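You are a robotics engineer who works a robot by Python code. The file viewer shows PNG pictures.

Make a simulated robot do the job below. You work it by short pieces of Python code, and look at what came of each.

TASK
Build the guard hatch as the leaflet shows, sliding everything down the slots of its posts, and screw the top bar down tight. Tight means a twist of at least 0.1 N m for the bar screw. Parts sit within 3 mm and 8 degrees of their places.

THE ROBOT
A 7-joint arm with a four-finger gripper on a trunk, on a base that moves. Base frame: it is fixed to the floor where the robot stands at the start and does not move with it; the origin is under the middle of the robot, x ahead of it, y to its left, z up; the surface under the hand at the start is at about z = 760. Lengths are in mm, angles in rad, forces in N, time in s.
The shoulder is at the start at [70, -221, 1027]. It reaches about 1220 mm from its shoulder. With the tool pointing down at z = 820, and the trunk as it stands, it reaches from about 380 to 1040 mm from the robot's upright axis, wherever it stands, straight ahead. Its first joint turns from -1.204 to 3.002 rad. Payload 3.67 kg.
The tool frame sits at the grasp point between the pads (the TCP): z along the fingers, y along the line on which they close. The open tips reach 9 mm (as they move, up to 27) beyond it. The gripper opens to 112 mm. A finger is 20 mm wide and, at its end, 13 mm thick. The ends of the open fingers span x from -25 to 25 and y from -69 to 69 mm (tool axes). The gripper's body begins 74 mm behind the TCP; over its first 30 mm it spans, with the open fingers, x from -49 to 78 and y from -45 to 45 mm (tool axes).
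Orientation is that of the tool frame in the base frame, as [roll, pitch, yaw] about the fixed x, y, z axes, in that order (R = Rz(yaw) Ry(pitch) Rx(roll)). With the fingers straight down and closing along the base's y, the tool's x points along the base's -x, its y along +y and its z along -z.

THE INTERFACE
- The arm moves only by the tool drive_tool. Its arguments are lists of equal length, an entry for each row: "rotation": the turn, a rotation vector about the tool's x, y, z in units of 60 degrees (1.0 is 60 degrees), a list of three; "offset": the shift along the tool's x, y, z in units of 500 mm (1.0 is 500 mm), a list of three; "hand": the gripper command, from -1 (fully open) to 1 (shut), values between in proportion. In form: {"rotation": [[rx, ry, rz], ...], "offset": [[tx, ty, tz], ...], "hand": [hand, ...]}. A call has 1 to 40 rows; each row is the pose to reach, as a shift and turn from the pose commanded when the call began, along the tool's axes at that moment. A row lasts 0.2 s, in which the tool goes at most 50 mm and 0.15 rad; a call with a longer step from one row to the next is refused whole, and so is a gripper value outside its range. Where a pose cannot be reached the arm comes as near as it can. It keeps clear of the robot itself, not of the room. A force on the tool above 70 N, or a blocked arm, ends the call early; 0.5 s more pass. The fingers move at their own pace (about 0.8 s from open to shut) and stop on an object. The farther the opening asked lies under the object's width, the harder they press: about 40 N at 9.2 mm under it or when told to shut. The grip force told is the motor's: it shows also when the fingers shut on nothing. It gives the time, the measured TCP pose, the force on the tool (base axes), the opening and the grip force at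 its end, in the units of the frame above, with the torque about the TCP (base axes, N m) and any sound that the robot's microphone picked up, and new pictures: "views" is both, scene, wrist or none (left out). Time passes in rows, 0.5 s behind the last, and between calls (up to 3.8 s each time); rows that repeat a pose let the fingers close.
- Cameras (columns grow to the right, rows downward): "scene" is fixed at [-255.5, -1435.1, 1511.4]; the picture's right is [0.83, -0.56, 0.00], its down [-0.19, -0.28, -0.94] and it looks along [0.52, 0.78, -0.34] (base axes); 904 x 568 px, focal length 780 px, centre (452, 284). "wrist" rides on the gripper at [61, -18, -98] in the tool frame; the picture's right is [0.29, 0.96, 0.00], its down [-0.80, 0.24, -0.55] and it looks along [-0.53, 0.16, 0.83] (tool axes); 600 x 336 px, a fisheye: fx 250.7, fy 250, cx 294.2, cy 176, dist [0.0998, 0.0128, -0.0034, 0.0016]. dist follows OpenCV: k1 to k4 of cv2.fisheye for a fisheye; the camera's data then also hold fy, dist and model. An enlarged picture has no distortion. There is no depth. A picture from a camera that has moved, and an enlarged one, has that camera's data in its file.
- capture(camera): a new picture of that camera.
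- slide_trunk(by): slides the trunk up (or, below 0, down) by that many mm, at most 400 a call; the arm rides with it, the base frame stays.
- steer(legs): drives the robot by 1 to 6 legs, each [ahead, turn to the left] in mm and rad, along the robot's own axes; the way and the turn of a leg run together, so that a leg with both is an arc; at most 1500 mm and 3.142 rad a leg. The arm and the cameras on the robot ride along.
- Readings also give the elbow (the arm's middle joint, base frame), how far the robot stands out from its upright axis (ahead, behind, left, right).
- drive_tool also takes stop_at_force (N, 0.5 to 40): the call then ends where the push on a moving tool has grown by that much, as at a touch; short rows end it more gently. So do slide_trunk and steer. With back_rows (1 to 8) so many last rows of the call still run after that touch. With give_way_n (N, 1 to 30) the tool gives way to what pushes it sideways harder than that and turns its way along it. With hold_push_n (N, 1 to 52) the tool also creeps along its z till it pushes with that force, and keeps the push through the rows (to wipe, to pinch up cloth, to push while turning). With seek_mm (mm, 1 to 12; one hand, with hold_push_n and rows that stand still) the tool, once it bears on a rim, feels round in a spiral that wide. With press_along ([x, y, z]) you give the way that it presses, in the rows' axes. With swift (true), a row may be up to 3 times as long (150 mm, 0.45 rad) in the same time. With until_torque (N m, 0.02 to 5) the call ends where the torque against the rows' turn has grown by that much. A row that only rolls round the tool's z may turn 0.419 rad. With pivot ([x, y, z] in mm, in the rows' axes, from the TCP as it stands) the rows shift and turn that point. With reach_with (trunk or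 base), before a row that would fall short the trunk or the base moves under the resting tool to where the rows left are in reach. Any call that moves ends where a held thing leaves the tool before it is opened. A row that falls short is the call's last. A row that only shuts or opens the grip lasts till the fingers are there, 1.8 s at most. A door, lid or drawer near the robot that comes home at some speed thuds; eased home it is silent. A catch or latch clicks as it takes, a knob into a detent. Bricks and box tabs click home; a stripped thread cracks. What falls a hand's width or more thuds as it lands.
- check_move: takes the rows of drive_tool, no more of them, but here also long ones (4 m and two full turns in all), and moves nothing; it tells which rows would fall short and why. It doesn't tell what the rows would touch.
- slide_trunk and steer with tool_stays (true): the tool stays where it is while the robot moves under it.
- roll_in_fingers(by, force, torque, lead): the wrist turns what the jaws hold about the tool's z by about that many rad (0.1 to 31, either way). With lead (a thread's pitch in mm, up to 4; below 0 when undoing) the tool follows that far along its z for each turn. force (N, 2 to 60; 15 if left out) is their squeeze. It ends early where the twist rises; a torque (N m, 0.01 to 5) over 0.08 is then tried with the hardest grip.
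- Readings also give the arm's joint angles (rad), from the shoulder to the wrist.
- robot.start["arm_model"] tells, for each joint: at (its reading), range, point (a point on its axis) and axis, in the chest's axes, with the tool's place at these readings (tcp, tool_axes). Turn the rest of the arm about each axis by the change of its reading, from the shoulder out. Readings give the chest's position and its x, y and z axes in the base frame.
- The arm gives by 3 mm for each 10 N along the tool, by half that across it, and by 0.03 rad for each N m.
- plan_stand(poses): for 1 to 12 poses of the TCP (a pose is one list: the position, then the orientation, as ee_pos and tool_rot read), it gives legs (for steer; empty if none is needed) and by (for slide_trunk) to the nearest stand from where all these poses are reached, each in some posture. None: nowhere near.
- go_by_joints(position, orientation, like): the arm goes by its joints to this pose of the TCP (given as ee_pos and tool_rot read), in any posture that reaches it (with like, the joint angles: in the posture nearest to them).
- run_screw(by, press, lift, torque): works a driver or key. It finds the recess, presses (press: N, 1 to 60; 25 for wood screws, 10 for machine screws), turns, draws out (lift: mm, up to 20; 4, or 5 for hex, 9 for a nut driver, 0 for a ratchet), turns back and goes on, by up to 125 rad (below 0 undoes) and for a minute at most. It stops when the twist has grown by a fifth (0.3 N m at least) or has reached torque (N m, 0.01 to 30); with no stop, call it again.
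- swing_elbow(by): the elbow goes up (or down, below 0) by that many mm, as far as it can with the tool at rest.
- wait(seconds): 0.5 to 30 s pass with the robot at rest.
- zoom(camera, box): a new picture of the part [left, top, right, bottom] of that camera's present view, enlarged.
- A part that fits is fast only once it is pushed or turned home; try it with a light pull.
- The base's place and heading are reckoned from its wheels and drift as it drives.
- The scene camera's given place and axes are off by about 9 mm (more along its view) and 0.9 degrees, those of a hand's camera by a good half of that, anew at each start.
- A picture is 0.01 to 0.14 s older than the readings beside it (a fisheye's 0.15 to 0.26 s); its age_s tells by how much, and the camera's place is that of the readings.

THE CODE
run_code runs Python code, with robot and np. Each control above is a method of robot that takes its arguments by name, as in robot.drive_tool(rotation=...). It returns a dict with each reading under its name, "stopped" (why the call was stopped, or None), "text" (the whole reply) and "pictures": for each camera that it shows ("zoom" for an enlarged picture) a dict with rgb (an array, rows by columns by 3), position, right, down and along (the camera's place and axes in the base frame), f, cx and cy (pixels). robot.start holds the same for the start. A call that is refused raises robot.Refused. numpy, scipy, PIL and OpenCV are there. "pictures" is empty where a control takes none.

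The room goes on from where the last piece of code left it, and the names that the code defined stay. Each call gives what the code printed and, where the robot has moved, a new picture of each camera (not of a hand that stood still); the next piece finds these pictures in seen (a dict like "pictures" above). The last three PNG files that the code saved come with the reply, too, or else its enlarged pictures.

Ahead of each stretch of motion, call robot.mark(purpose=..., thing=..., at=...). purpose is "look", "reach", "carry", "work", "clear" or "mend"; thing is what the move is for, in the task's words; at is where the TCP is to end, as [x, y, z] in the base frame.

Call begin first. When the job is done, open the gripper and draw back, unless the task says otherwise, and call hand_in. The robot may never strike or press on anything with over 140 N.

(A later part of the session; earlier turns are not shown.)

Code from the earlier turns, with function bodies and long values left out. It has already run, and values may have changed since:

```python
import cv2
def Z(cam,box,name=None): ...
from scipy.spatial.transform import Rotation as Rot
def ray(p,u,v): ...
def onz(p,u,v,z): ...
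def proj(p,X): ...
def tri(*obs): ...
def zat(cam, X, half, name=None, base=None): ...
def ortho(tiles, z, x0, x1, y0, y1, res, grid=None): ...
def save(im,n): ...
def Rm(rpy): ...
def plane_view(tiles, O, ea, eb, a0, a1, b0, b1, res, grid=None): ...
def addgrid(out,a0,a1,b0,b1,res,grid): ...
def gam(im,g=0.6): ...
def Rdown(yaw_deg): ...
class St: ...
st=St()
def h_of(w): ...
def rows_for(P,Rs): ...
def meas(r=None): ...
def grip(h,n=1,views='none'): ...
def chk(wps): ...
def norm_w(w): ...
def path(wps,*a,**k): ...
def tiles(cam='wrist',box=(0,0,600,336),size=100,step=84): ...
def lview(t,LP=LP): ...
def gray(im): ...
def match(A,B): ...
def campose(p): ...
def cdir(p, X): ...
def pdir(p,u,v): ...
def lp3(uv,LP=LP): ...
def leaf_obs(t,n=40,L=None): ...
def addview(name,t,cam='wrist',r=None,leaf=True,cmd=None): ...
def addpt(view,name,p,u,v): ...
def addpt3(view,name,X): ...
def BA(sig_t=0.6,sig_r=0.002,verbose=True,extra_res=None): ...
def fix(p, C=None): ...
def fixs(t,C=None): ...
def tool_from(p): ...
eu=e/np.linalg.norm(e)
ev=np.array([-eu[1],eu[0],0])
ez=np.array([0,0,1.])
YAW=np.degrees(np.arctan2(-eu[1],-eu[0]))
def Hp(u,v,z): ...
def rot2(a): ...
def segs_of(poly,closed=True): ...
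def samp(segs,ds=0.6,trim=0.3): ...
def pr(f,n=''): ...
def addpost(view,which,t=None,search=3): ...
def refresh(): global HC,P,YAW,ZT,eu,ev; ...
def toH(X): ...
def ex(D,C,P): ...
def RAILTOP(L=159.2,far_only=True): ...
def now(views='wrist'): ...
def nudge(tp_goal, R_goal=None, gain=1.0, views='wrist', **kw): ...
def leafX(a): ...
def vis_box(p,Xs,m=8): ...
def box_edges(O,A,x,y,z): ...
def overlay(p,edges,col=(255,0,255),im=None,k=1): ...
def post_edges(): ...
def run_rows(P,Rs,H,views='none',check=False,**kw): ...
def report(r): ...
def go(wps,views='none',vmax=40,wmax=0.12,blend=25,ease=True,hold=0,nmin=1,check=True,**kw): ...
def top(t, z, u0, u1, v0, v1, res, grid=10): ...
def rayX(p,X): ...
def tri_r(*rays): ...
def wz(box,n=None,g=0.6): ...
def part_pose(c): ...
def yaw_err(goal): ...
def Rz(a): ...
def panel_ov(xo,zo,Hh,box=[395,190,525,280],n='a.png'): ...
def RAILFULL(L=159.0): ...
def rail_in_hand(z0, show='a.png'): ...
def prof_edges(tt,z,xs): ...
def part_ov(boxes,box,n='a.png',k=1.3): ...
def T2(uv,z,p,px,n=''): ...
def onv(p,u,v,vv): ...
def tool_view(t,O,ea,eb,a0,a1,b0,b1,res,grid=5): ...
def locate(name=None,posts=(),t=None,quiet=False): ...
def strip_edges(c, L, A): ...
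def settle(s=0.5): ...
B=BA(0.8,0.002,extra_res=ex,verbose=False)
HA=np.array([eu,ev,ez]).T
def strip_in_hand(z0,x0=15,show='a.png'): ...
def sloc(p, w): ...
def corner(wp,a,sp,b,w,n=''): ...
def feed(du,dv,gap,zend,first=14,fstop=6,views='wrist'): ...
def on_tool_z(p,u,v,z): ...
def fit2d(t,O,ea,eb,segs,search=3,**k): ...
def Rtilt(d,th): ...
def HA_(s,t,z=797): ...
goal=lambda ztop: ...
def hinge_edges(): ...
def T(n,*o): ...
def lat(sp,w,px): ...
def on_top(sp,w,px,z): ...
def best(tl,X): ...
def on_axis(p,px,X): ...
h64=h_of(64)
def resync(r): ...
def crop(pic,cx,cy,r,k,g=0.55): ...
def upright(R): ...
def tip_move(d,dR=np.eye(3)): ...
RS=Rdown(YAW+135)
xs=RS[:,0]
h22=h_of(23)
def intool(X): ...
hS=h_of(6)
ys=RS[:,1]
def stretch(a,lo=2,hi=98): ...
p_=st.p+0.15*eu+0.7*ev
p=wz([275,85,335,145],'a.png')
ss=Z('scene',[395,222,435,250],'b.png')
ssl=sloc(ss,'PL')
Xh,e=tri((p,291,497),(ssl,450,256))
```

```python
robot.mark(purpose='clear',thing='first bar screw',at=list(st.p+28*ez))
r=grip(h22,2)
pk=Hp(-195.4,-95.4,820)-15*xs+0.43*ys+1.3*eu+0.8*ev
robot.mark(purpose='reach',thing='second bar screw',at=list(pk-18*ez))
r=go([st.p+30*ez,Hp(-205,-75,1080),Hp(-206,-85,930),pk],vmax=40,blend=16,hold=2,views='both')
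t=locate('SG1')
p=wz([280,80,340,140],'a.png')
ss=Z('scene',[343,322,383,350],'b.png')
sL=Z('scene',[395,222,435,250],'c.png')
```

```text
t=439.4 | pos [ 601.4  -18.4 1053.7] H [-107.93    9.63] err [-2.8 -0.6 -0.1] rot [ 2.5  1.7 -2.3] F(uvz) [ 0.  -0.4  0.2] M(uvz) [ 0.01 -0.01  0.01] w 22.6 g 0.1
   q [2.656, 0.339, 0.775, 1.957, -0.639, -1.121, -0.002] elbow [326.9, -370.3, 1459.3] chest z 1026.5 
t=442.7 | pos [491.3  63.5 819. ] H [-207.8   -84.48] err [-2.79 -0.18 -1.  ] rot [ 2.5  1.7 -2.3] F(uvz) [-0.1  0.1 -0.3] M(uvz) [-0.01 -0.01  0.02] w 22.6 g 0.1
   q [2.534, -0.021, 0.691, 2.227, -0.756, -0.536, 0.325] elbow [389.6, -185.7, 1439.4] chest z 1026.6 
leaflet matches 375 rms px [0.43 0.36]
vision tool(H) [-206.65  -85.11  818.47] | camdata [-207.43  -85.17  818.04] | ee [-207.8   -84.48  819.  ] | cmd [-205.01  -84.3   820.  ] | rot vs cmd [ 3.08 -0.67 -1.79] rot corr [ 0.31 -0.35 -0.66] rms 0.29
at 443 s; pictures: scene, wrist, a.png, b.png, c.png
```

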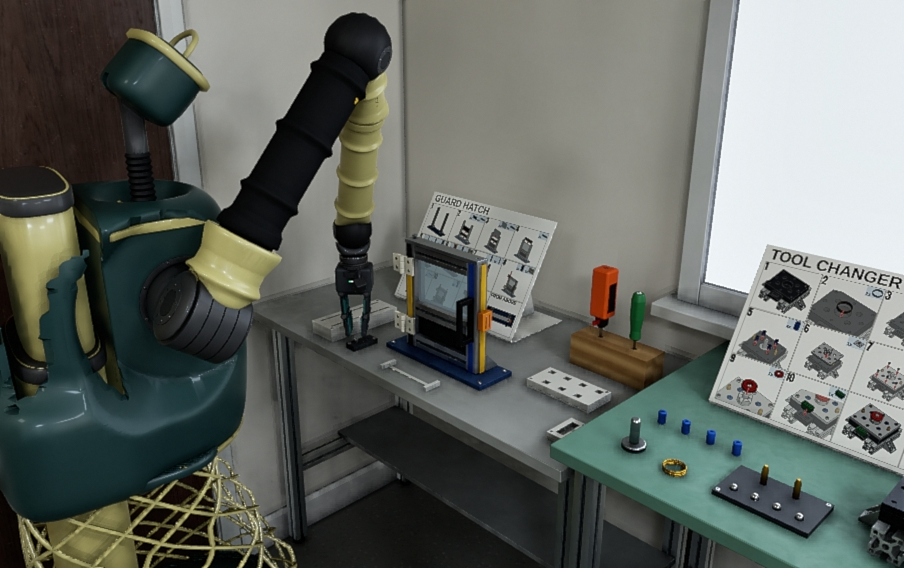

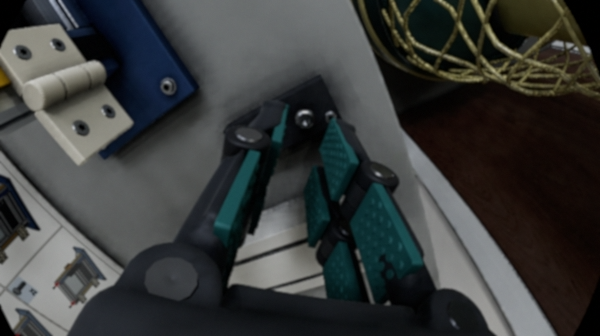

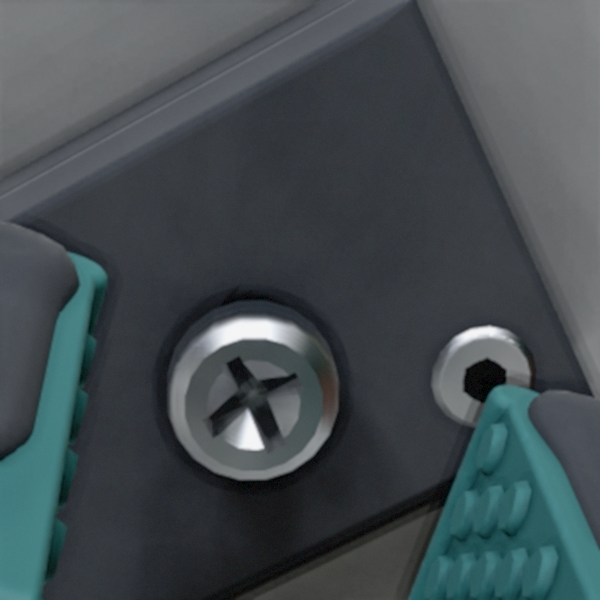

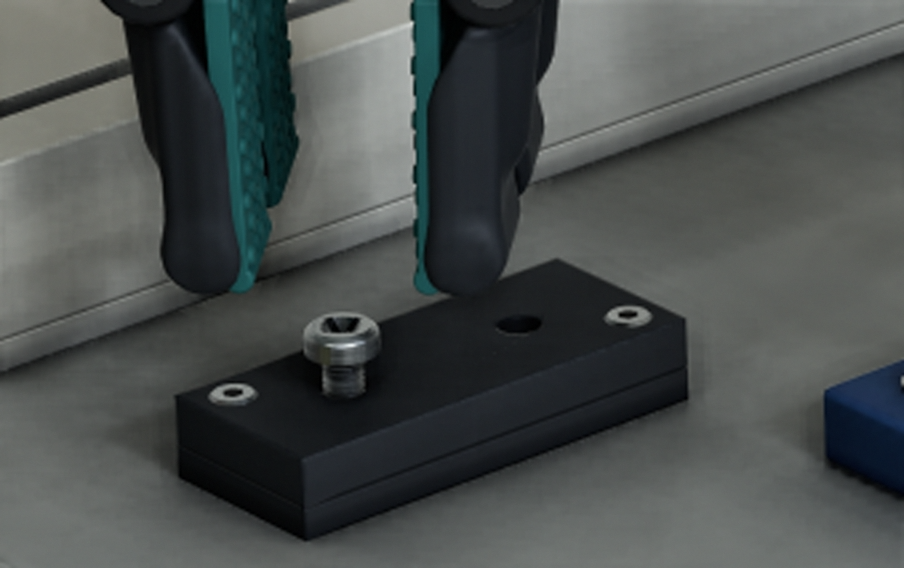

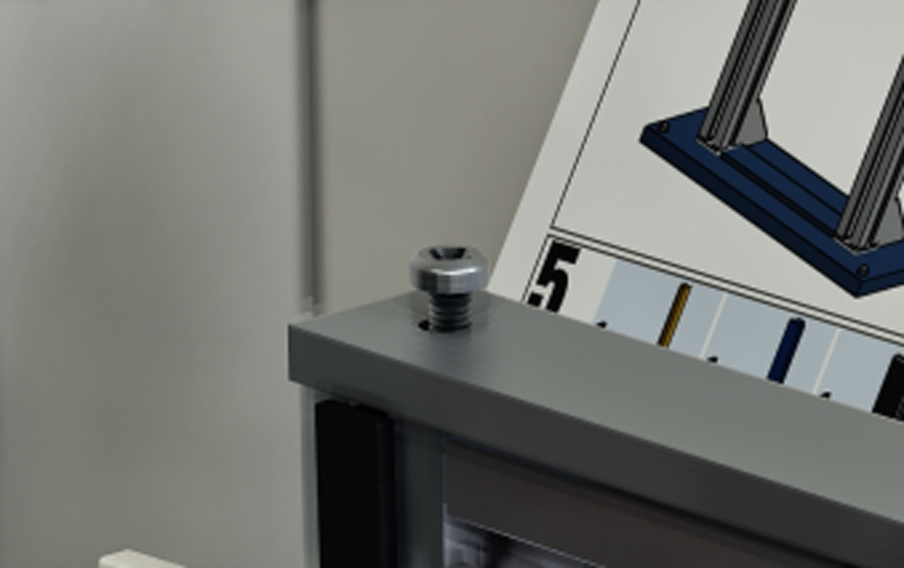

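```python
ssf=fix(ss,B['C']['S'])
Xs,e=tri((p,254,404),(ssf,342,323));c=intool(Xs);print('head top',toH(Xs),e,c)
d=0.7*((c[0]-15)*xs+(c[1]+0.43)*ys)
pg=st.p+d-(c[2]-21.8)*ez
robot.mark(purpose='reach',thing='second bar screw',at=list(pg))
r=go([(st.p+d-6*ez,RS,h22),(pg,RS,h_of(20))],vmax=7,blend=3,hold=1)
r=grip(hS,2,views='both')
t=locate('SG2')
p=wz([275,85,335,145],'a.png')
ss=Z('scene',[343,322,383,350],'b.png')
```

```text
head top [-195.06  -96.    781.1 ] [0.2, 0.2] [15.96 -0.42 37.34]
t=443.8 | pos [490.6  61.3 805.6] H [-205.76  -85.55] err [-1.22 -0.78  1.14] rot [ 1.7  2.5 -2.3] F(uvz) [-1.   1.5  0.2] M(uvz) [-0.01  0.01  0.02] w 20.1 g 0.0
   q [2.522, -0.042, 0.672, 2.232, -0.766, -0.503, 0.333] elbow [394.5, -176.8, 1434.1] chest z 1026.6 
t=444.8 | pos [490.4  61.3 805.4] H [-205.8   -85.75] err [-1.26 -0.97  0.94] rot [ 1.7  2.5 -2.3] F(uvz) [ 0.1 -0.2  0.2] M(uvz) [-0.03 -0.    0.02] w 10.8 g 23.3
   q [2.522, -0.042, 0.672, 2.232, -0.766, -0.501, 0.333] elbow [393.7, -178.6, 1434.0] chest z 1026.6 
leaflet matches 221 rms px [0.35 0.4 ]
vision tool(H) [-205.07  -86.1   804.22] | camdata [-204.89  -85.86  804.65] | ee [-205.8   -85.75  805.4 ] | cmd [-204.54  -84.77  804.46] | rot vs cmd [ 1.22  1.43 -2.19] rot corr [-0.6  -0.67  0.56] rms 0.26
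at 445 s; pictures: scene, wrist, a.png, b.png
```

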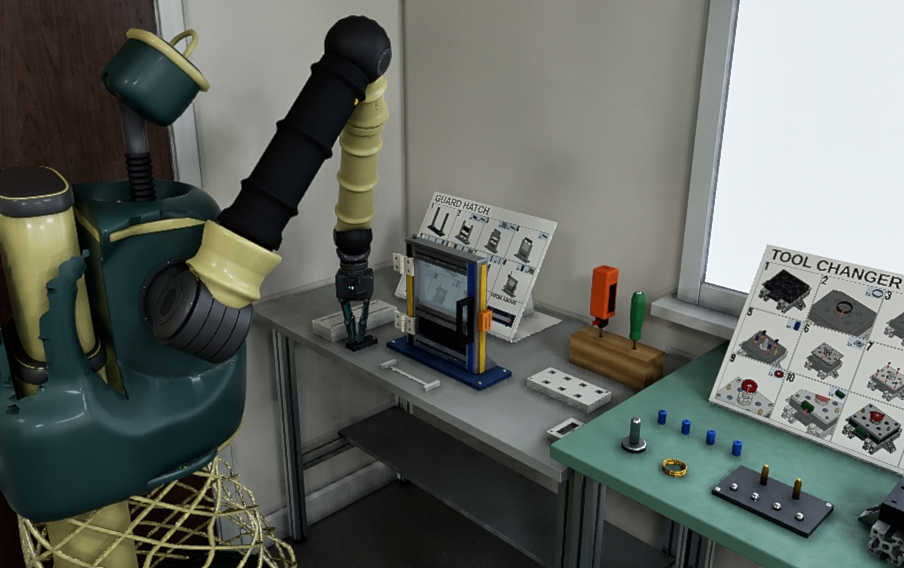

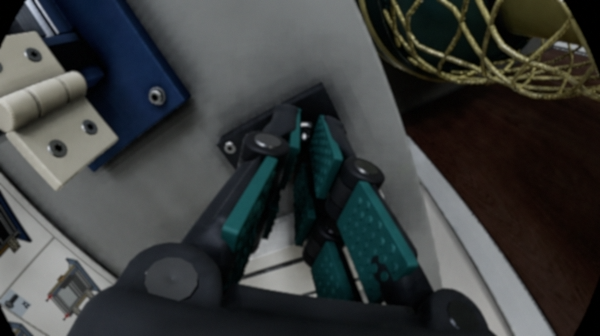

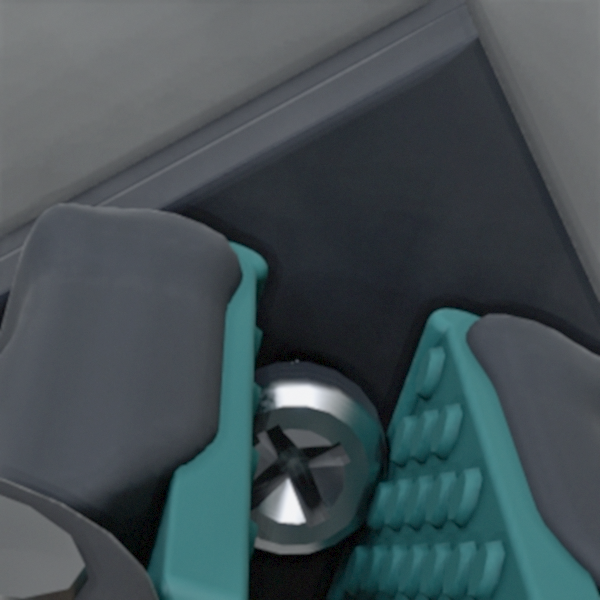

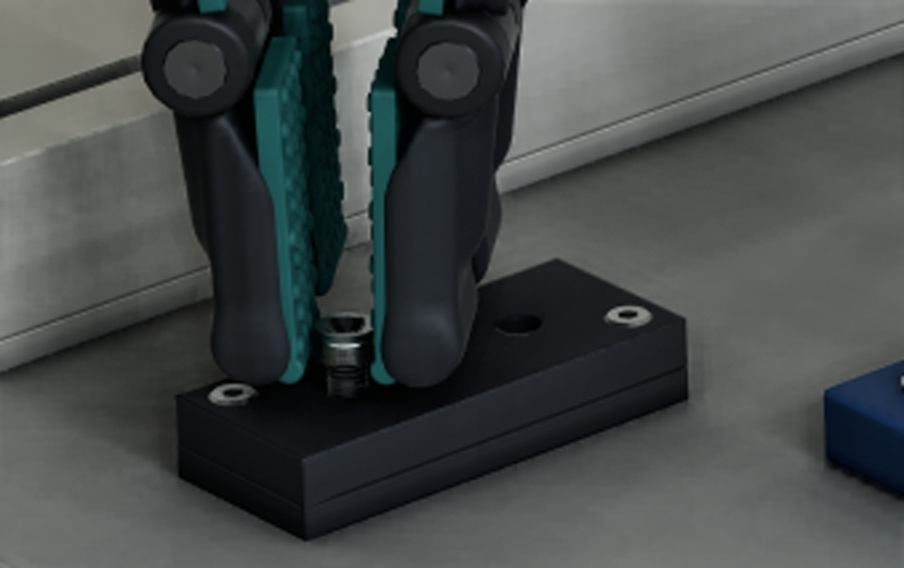

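```python
ph=Hp(94.7,-0.4,1070.5)-14.2*xs+0.6*ys+0.3*eu+0.4*ev
robot.mark(purpose='carry',thing='second bar screw to right hole',at=list(ph-15*ez))
r=go([st.p+30*ez,Hp(-205,-86,900),Hp(-190,-80,1098),ph+26*ez,ph],vmax=42,blend=24,hold=2,views='both')
t=locate('SG3')
p=wz([275,85,335,145],'a.png')
ss=Z('scene',[455,240,495,268],'b.png')
a=p['rgb'][220:420,200:400];a=cv2.resize(a,None,fx=4,fy=4,interpolation=cv2.INTER_CUBIC)
g=cv2.createCLAHE(4,(3,3)).apply(cv2.cvtColor(a,cv2.COLOR_RGB2GRAY));save(np.dstack([g]*3),'c.png')
```

```text
t=448.7 | pos [ 635.2 -206.7 1069.7] H [83.37 10.02] err [-1.16  0.4  -0.8 ] rot [ 1.7  4.  -1.3] F(uvz) [-0.3 -0.1 -0.8] M(uvz) [-0.01 -0.01 -0.03] w 10.8 g 22.8
   q [2.717, 0.618, 0.613, 1.95, -0.777, -1.257, -0.208] elbow [275.2, -504.0, 1411.3] chest z 1026.8 
leaflet matches 413 rms px [0.41 0.38]
vision tool(H) [  84.67    9.37 1070.02] | camdata [  85.57    9.43 1069.7 ] | ee [  83.37   10.02 1069.7 ] | cmd [  84.53    9.62 1070.5 ] | rot vs cmd [-0.41  4.09 -1.67] rot corr [-1.21  2.25  1.76] rms 0.27
at 449 s; pictures: scene, wrist, a.png, b.png, c.png
```

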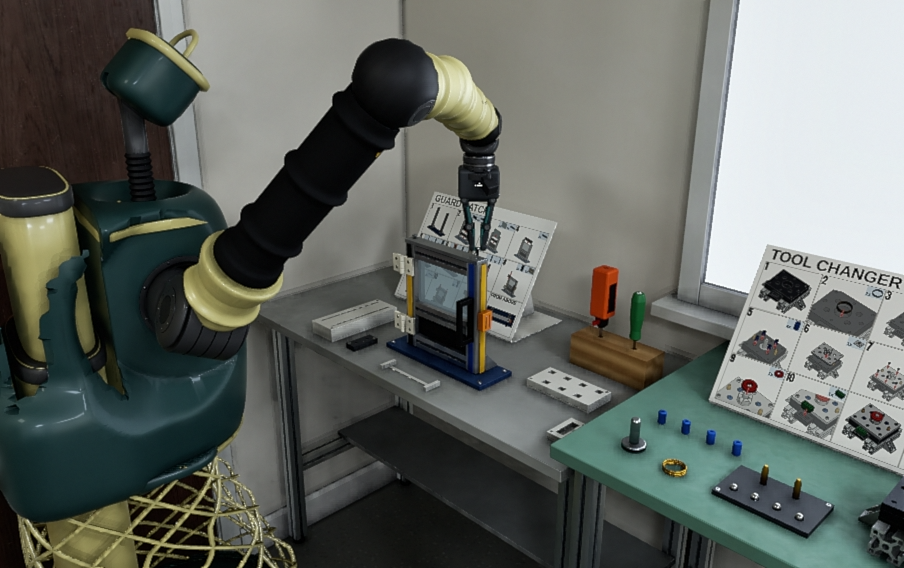

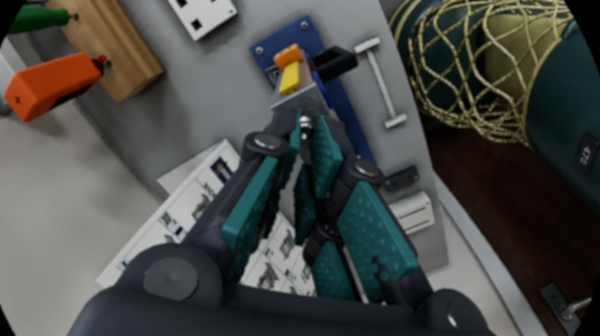

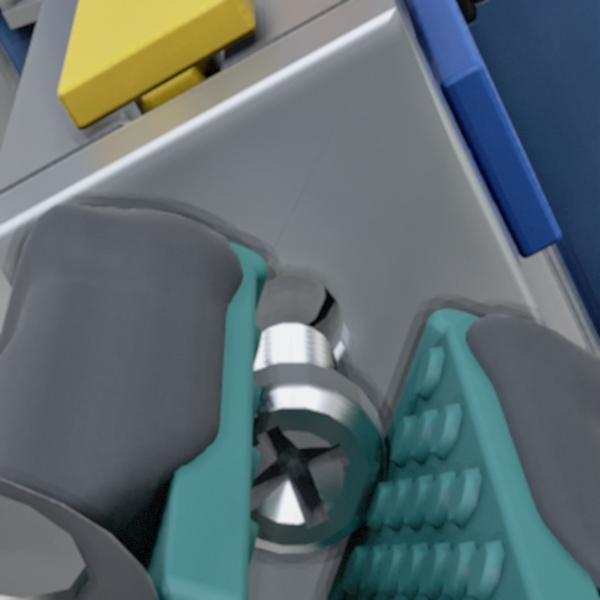

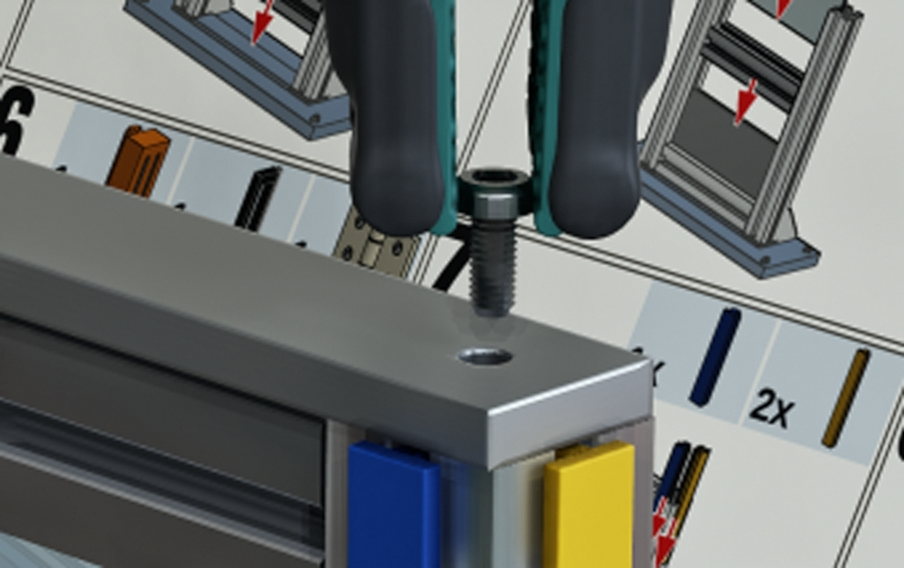

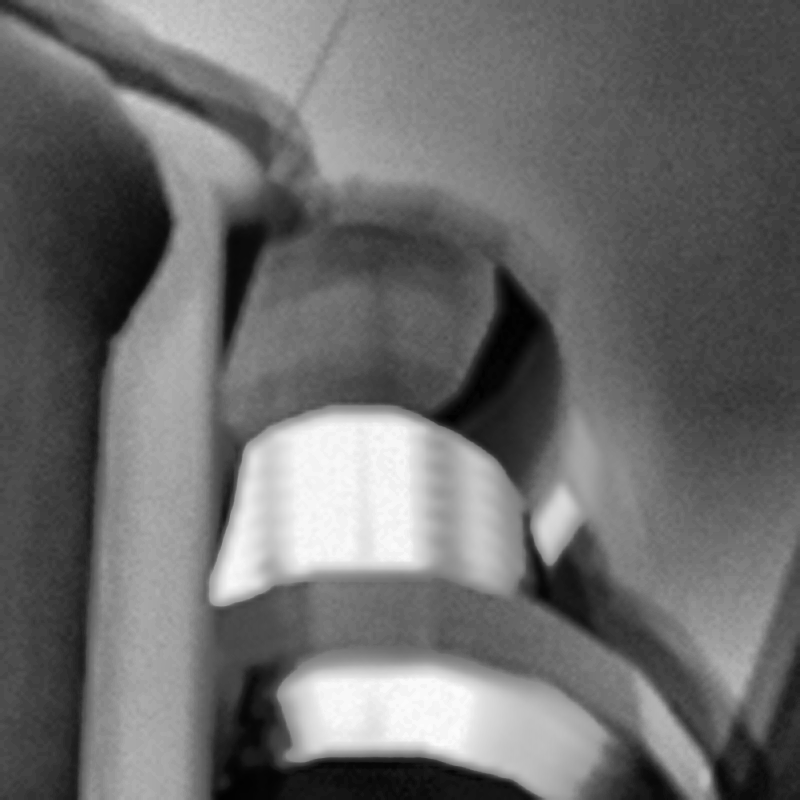

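```python
ssr=sloc(ss,'PR')
Xt,e=tri((p,289,363),(ssr,492.5,308));print('tip',toH(Xt),e,intool(Xt))
Xo,e=tri((p,293,321),(ssr,485,357));print('hole',toH(Xo),e,'by scene',toH(onz(ssr,485,357,ZT+8)))
print('tip-hole',toH(Xt)-toH(Xo))
```

```text
tip [  94.93   -0.24 1029.28] [0.29, 0.29] [14.16 -0.61 40.71]
hole [  94.93   -1.06 1022.89] [0.01, 0.01] by scene [  94.87   -1.01 1022.87]
tip-hole [-0.    0.81  6.38]
at 449 s; pictures: none, as the robot has not moved
```

```python
p_=st.p-0.1*eu-0.15*ev
r=go([p_-3*ez,p_-16*ez],vmax=2.0,ease=False,blend=0.1,hold=1,stop_at_force=3,views='both')
t=locate('SG4')
p=wz([275,85,335,145],'a.png')
ss=Z('scene',[455,240,495,268],'b.png')
```

```text
t=451.1 | pos [ 635.3 -206.1 1056.5] H [82.8  10.22] err [-1.63  0.76  0.  ] rot [6.8 0.3 0.6] F(uvz) [ 1.4  1.9 -0.8] M(uvz) [ 0.07 -0.03  0.05] w 10.8 g 15.6
   q [2.712, 0.616, 0.6, 1.965, -0.789, -1.23, -0.202] elbow [280.0, -503.4, 1413.6] chest z 1026.7 ["stopped in row 10: the force on the tool changed by as much as was asked; the commanded pose now lies on the row's line, as far along as the tool got"]
leaflet matches 357 rms px [0.4  0.38]
vision tool(H) [  84.53   10.   1056.5 ] | camdata [  84.04    9.35 1056.44] | ee [  82.8    10.22 1056.5 ] | cmd [  84.43    9.47 1056.5 ] | rot vs cmd [ 2.88  0.76 -0.62] rot corr [-1.71  0.13  0.6 ] rms 0.33
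at 451 s; pictures: scene, wrist, a.png, b.png
```

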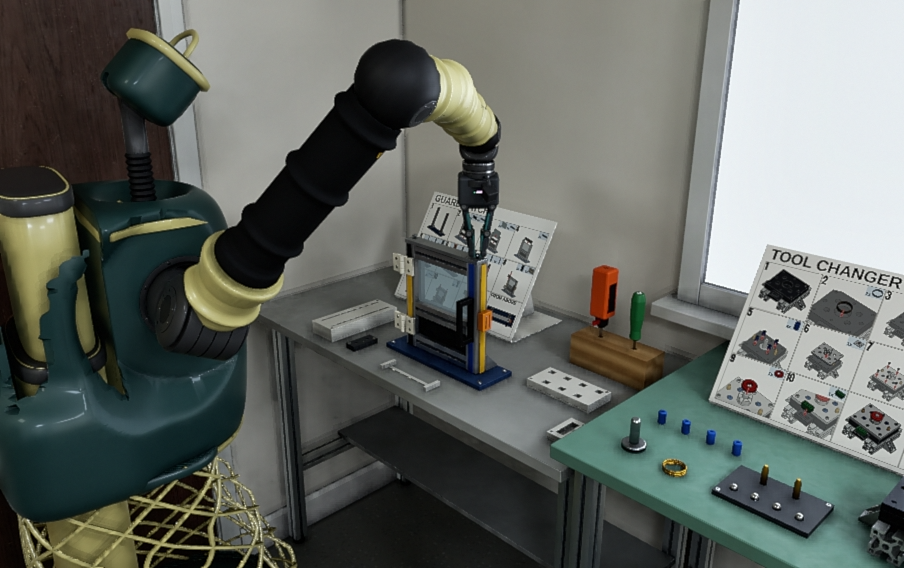

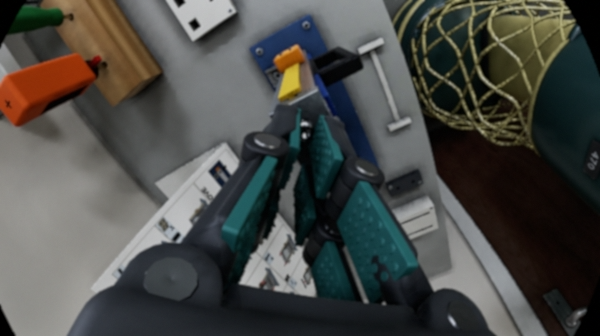

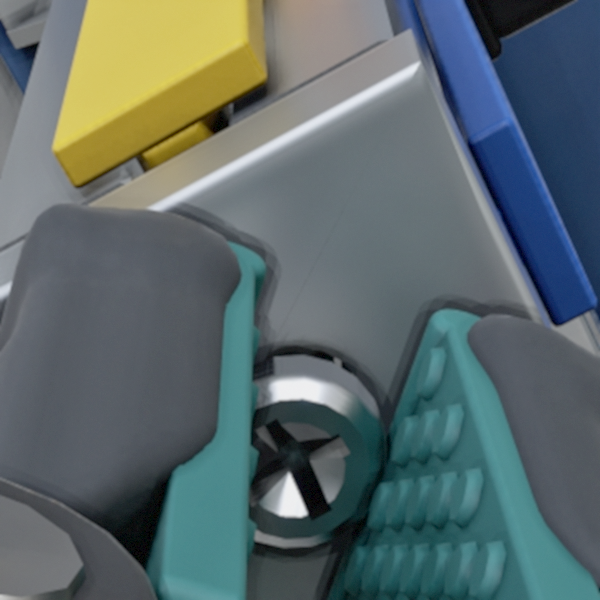

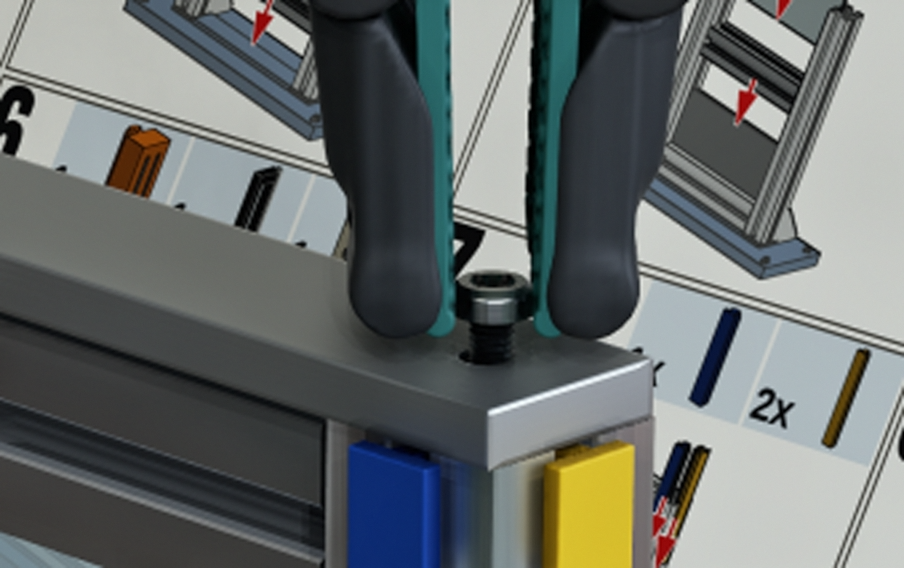

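```python
robot.mark(purpose='clear',thing='second bar screw',at=list(st.p+26*ez))
r=grip(h22,2)
RD=Rdown(YAW+180)
pk=Hp(246.8,231.0,1026)
robot.mark(purpose='reach',thing='electric screwdriver',at=list(Hp(246.8,231,966)))
r=go([(st.p+28*ez,RS,h22),(Hp(235,215,1075),RD,h64),(pk,RD,h64)],vmax=36,blend=18,hold=2,views='both')
t=locate('DR4')
td=fixs(tiles(box=(230,60,400,230)),st.C)
save(top(td,984,206,286,190,270,0.12,5),'a.png')
sd=Z('scene',[560,225,680,365],'b.png')
sR=Z('scene',[455,240,495,268],'c.png')
```

```text
t=451.9 | pos [ 634.  -207.9 1057.3] H [84.35  8.63] err [-0.09 -0.84  0.8 ] rot [6.8 0.3 0.6] F(uvz) [ 0.5  0.9 -0.2] M(uvz) [-0.04  0.02  0.03] w 22.5 g 0.1
   q [2.712, 0.616, 0.6, 1.965, -0.789, -1.23, -0.202] elbow [277.7, -503.1, 1413.1] chest z 1026.8 
t=454.8 | pos [ 880.9 -328.8 1026.2] H [246.51 230.62] err [-0.29 -0.38  0.2 ] rot [ 1.6 -1.  -4.7] F(uvz) [ 0.3 -0.  -0.5] M(uvz) [0.03 0.04 0.  ] w 63.9 g 0.1
   q [2.278, 0.581, 0.742, 1.279, -0.906, -1.419, -1.344] elbow [430.2, -486.3, 1300.4] chest z 1026.4 
leaflet matches 33 rms px [0.35 0.44]
vision tool(H) [ 248.32  229.82 1027.36] | camdata [ 248.37  229.75 1027.85] | ee [ 246.51  230.62 1026.2 ] | cmd [ 246.8  231.  1026. ] | rot vs cmd [ 1.82 -0.84 -5.56] rot corr [-0.36  0.47 -0.01] rms 0.32
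at 455 s; pictures: scene, wrist, a.png, b.png, c.png
```

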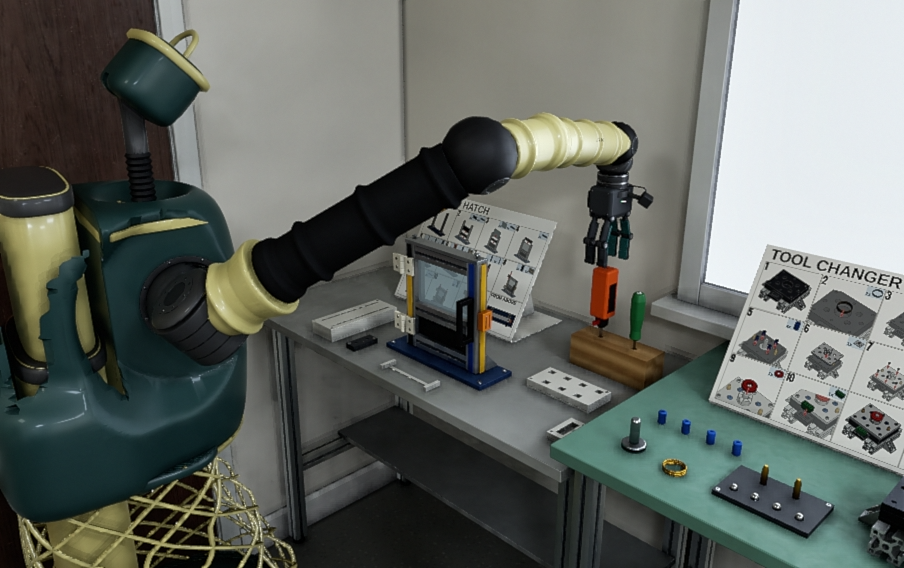

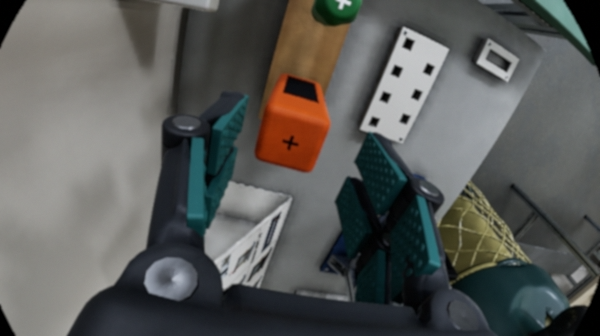

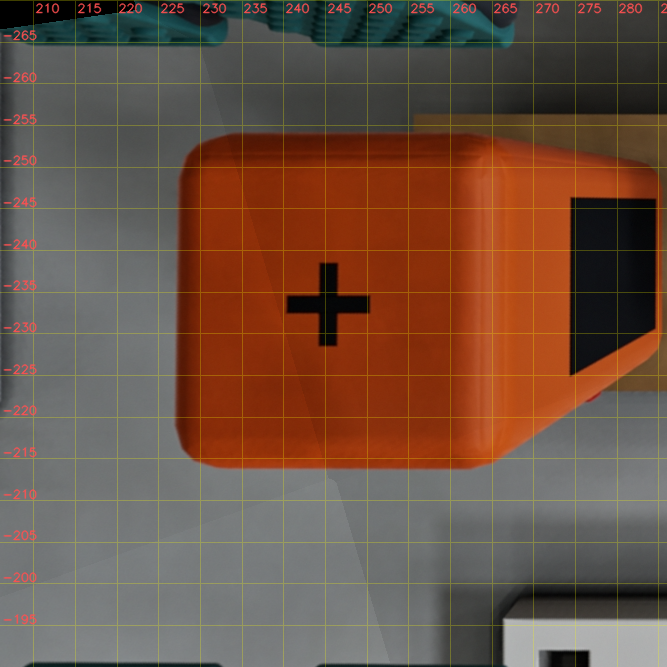

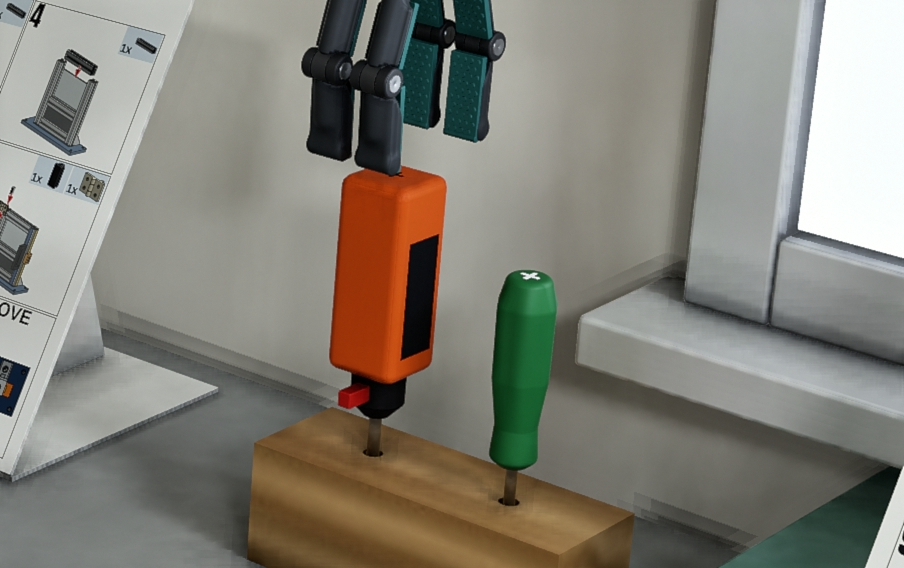

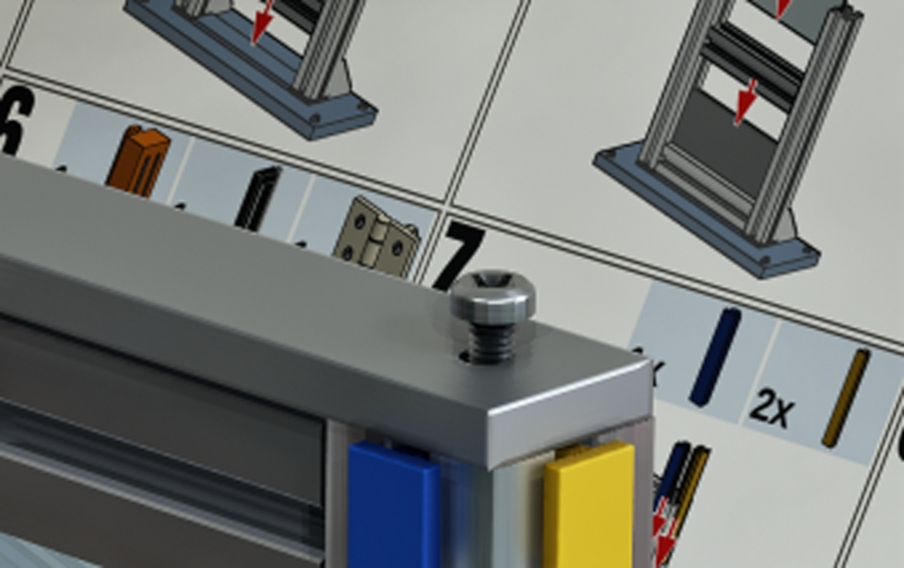

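```python
RDt=Rot.from_rotvec(-0.010*ev).as_matrix()@Rdown(YAW+180.2);print(HA.T@RDt[:,2])
pg=Hp(244.4,231.0,966)
r=go([(pg,RDt,h_of(57))],vmax=18,hold=1)
r=grip(1,1)
DRV_pose=(st.p.copy(),st.R.copy(),meas()[0].copy())
robot.mark(purpose='carry',thing='electric screwdriver to right bar screw',at=list(Hp(94.7,0,1243)))
r=go([st.p+88*ez-0.6*eu],vmax=25,hold=2,views='both')
now();st.C=campose(fix(st.last['pictures']['wrist']))
sd=Z('scene',[585,300,625,345],'b.png')
p=wz([280,55,330,105],'a.png')
td=fixs(tiles(box=(240,80,360,240),size=80,step=60),st.C)
save(gam(plane_view(td,st.tp+st.tR[:,2]*(-17.5),st.tR[:,0],st.tR[:,1],-25,50,-25,25,0.1,5),0.8),'c.png')
```

```text
[ 0.01 -0.   -1.  ]
t=456.8 | pos [ 878.8 -326.1  967.6] H [243.48 229.03] err [-0.92 -1.97  1.6 ] rot [ 5.6  5.  -3.2] F(uvz) [-0.4  0.7  0.5] M(uvz) [ 0.01 -0.    0.  ] w 56.8 g 0.1
   q [2.229, 0.599, 0.735, 1.335, -0.948, -1.335, -1.314] elbow [434.8, -494.4, 1277.8] chest z 1026.6 
t=457.6 | pos [ 881.  -326.4  966.3] H [244.16 231.14] err [-0.24  0.14  0.3 ] rot [ 3.6  9.  -3.2] F(uvz) [-0.5 -0.6  0.7] M(uvz) [-0.06  0.01  0.02] w 42.3 g 39.9
   q [2.229, 0.6, 0.735, 1.333, -0.944, -1.337, -1.316] elbow [439.7, -496.5, 1276.0] chest z 1026.6 
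t=459.3 | pos [ 879.5 -324.8 1053.9] H [242.32 229.94] err [-1.48 -1.06 -0.1 ] rot [ 6.6  7.  -6.2] F(uvz) [-0.5  0.2 -3. ] M(uvz) [0.01 0.02 0.03] w 42.3 g 40.2
   q [2.3, 0.574, 0.756, 1.264, -0.901, -1.454, -1.347] elbow [422.6, -484.7, 1306.2] chest z 1027.7 
tool(H) [ 243.44  228.3  1053.85] err vs cmd (uvz) [-0.36 -2.7  -0.15] rot err uvz mrad [ 6.47  6.62 -3.16]
at 459 s; pictures: scene, wrist, b.png, a.png, c.png
```

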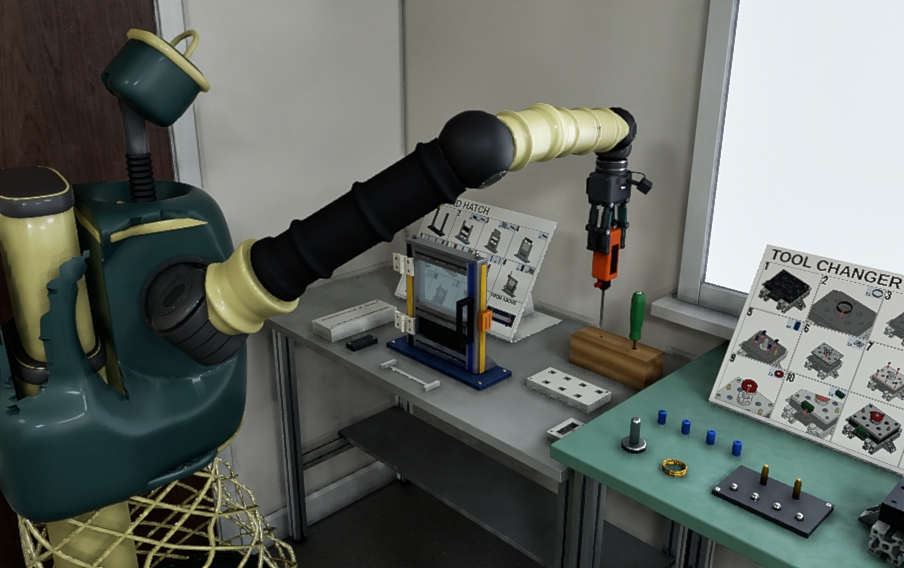

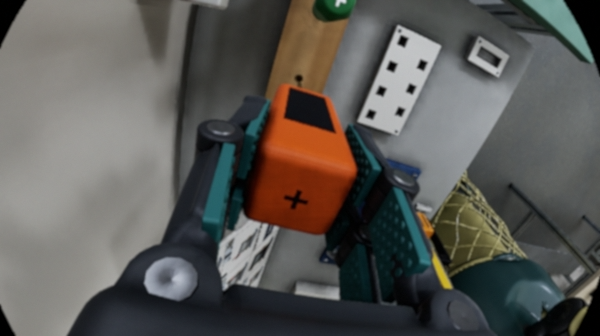

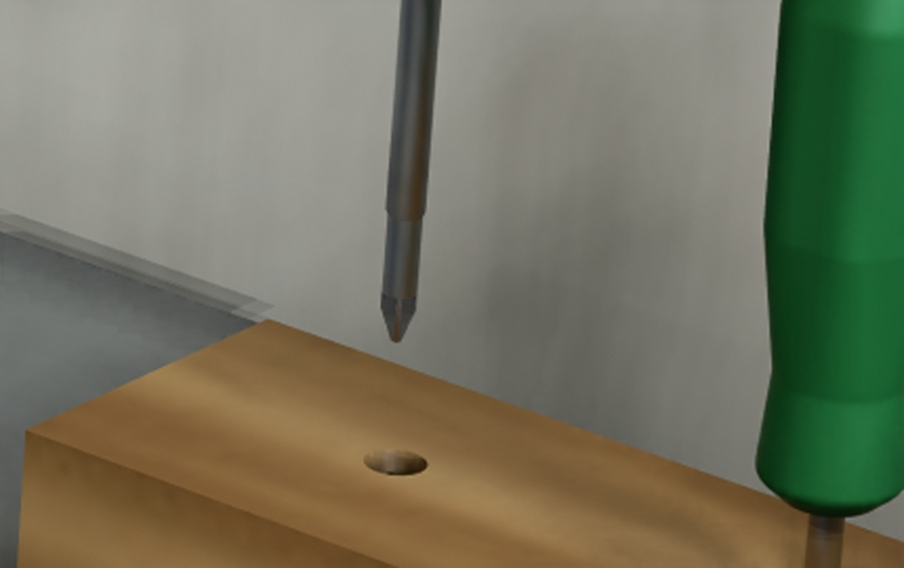

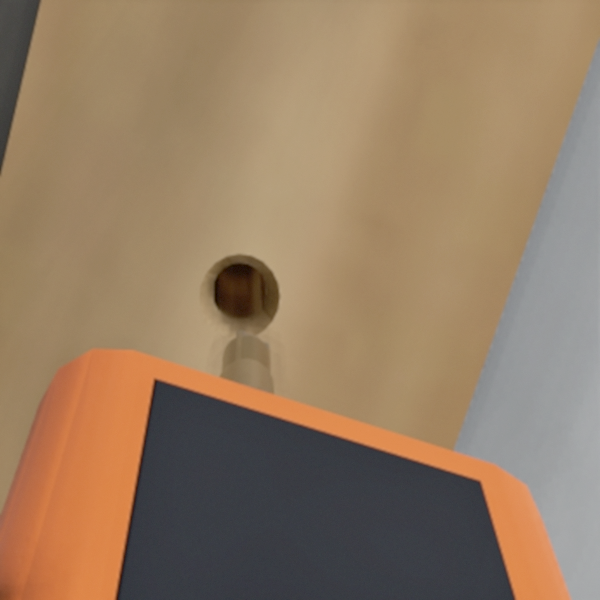

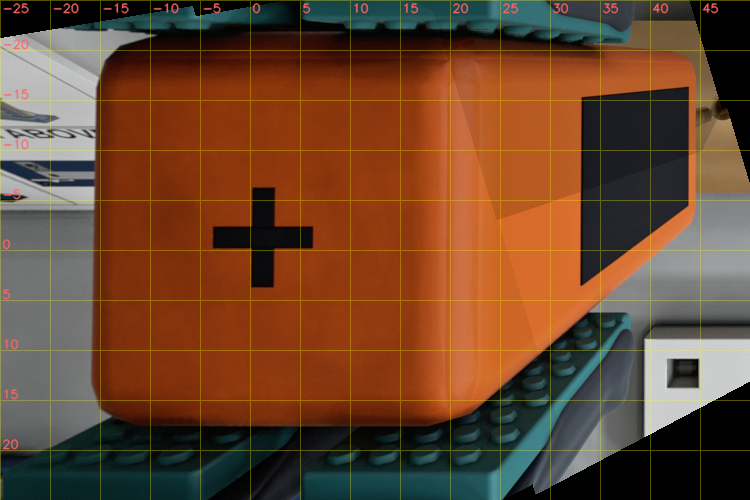

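```python
sdf=fix(sd,B['C']['S']);TPX=(247,343.5)
Xt,e=tri((p,*TPX),(sdf,396,342));Xh,e2=tri((p,240,296),(sdf,395.5,463))
TIP=intool(Xt);print('tip',toH(Xt),e,'hole',toH(Xh),e2,'tip in tool',TIP,'rel hole',toH(Xt)-toH(Xh))
DRV_up=(st.p.copy(),st.R.copy(),meas()[0].copy(),toH(Xt)-toH(Xh))
AX=TIP-np.array([1.3,-1.3,-17.5]);AX/=np.linalg.norm(AX);print(AX)
RV=upright(RD)@RD
SRh=Hp(94.7,0,1033);SLh=Hp(-94.7,0,1032.6)
ph=SRh+7*ez-RV@TIP;print(toH(ph))
chk([(st.p+120*ez,RV),(ph+25*ez,RV),(ph,RV),(ph-18*ez,RV),(SLh+25*ez-RV@TIP,RV),(SLh-10*ez-RV@TIP,RV)])
```

```text
tip [246.81 227.21 851.27] [0.77, 0.77] hole [247.89 228.36 828.59] [0.68, 0.68] tip in tool [  2.68   2.41 202.58] rel hole [-1.09 -1.16 22.68]
[0.01 0.02 1.  ]
[  93.29   -1.01 1242.6 ]
every row is in reach
at 459 s; pictures: scene, wrist
```

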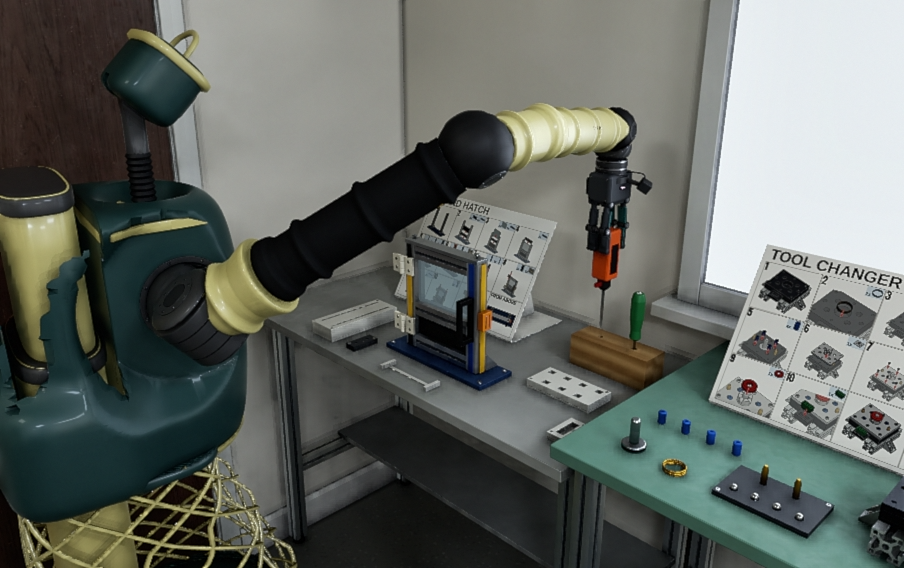

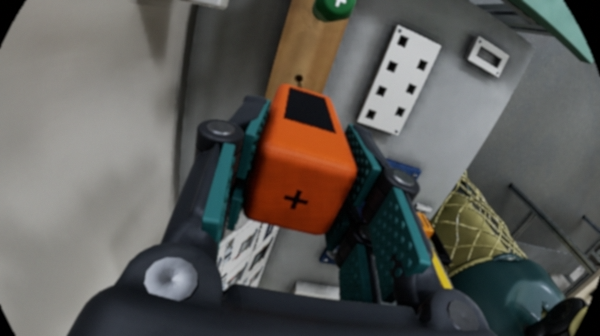

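```python
ph=ph+0.8*eu+0.0*ev
robot.mark(purpose='reach',thing='right bar screw',at=list(ph))
r=go([(st.p+70*ez,st.R,1),(Hp(160,100,1270),RV,1),(ph+26*ez,RV,1),(ph,RV,1)],vmax=38,blend=24,hold=2,views='both')
t=locate('SD1')
p=wz([280,55,330,105],'a.png')
ss=Z('scene',[455,240,495,268],'b.png')
```

```text
t=462.5 | pos [ 625.4 -218.1 1243.2] H [92.89 -1.62] err [-1.2  -0.61  0.6 ] rot [ 5.8  4.7 -2.8] F(uvz) [-0.3  0.4 -3.9] M(uvz) [0.03 0.04 0.03] w 42.3 g 40.4
   q [2.758, 0.674, 0.833, 1.735, -0.733, -1.602, -1.007] elbow [252.7, -525.7, 1412.4] chest z 1028.6 
leaflet matches 1220 rms px [0.46 0.43]
vision tool(H) [  95.66   -1.45 1242.21] | camdata [  94.91   -2.11 1242.31] | ee [  92.89   -1.62 1243.2 ] | cmd [  94.09   -1.01 1242.6 ] | rot vs cmd [ 0.18  0.46 -0.19] rot corr [-3.89 -4.82  0.39] rms 0.38
at 462 s; pictures: scene, wrist, a.png, b.png
```

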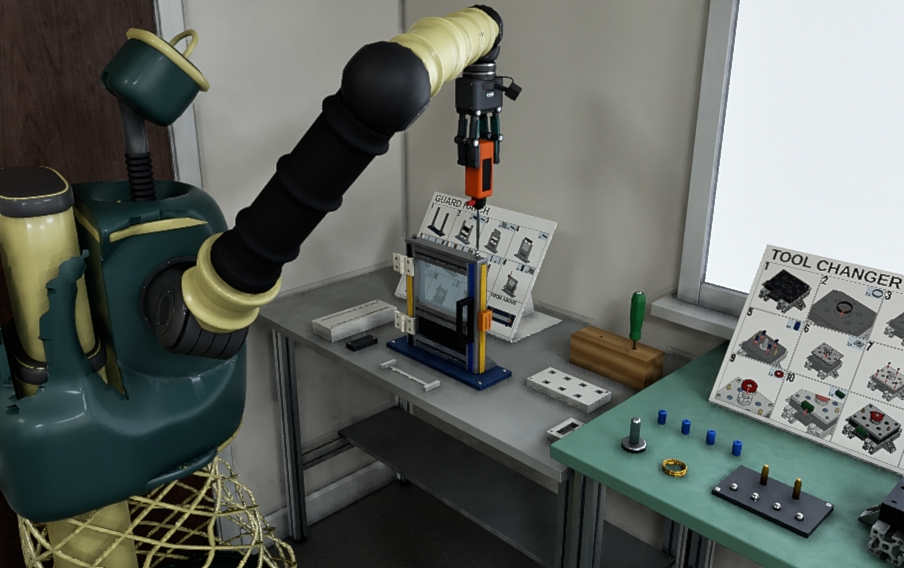

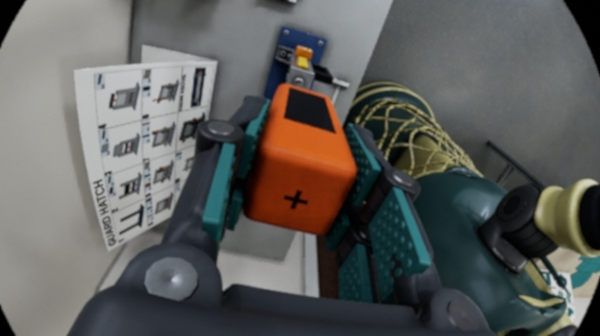

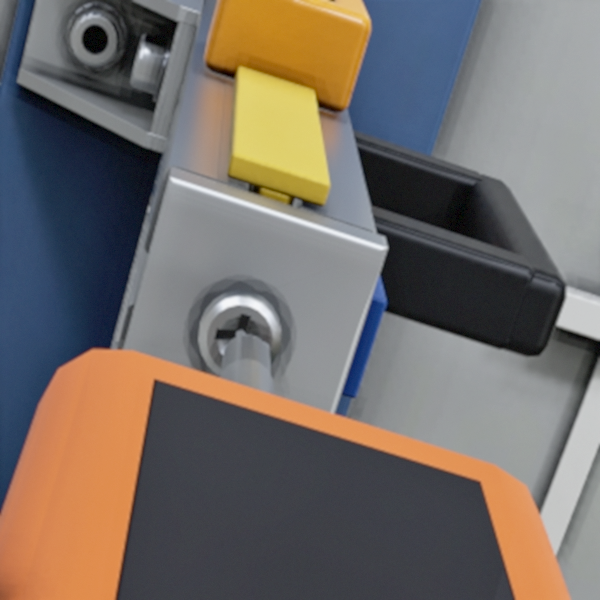

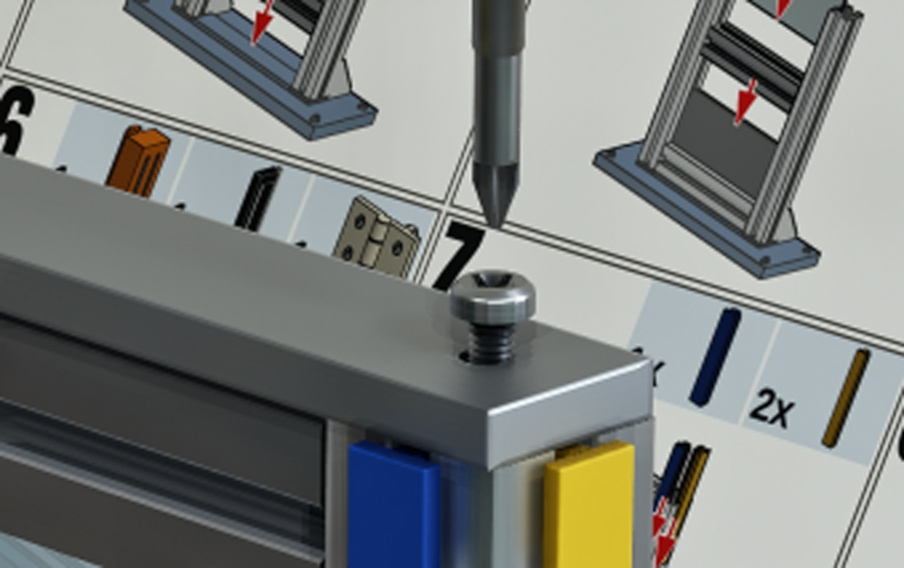

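```python
ssr=sloc(ss,'PR')
Xt,e=tri((p,*TPX),(ssr,495,226));Xs,e2=tri((p,241,337),(ssr,493,280))
print('tip',toH(Xt),e,'screw',toH(Xs),e2,'tip-screw',toH(Xt)-toH(Xs),'tip in tool',intool(Xt))
```

```text
tip [  96.33   -0.84 1040.5 ] [0.17, 0.17] screw [  95.41   -0.22 1033.02] [0.08, 0.08] tip-screw [ 0.92 -0.62  7.47] tip in tool [  2.03   2.83 201.68]
at 462 s; pictures: none, as the robot has not moved
```

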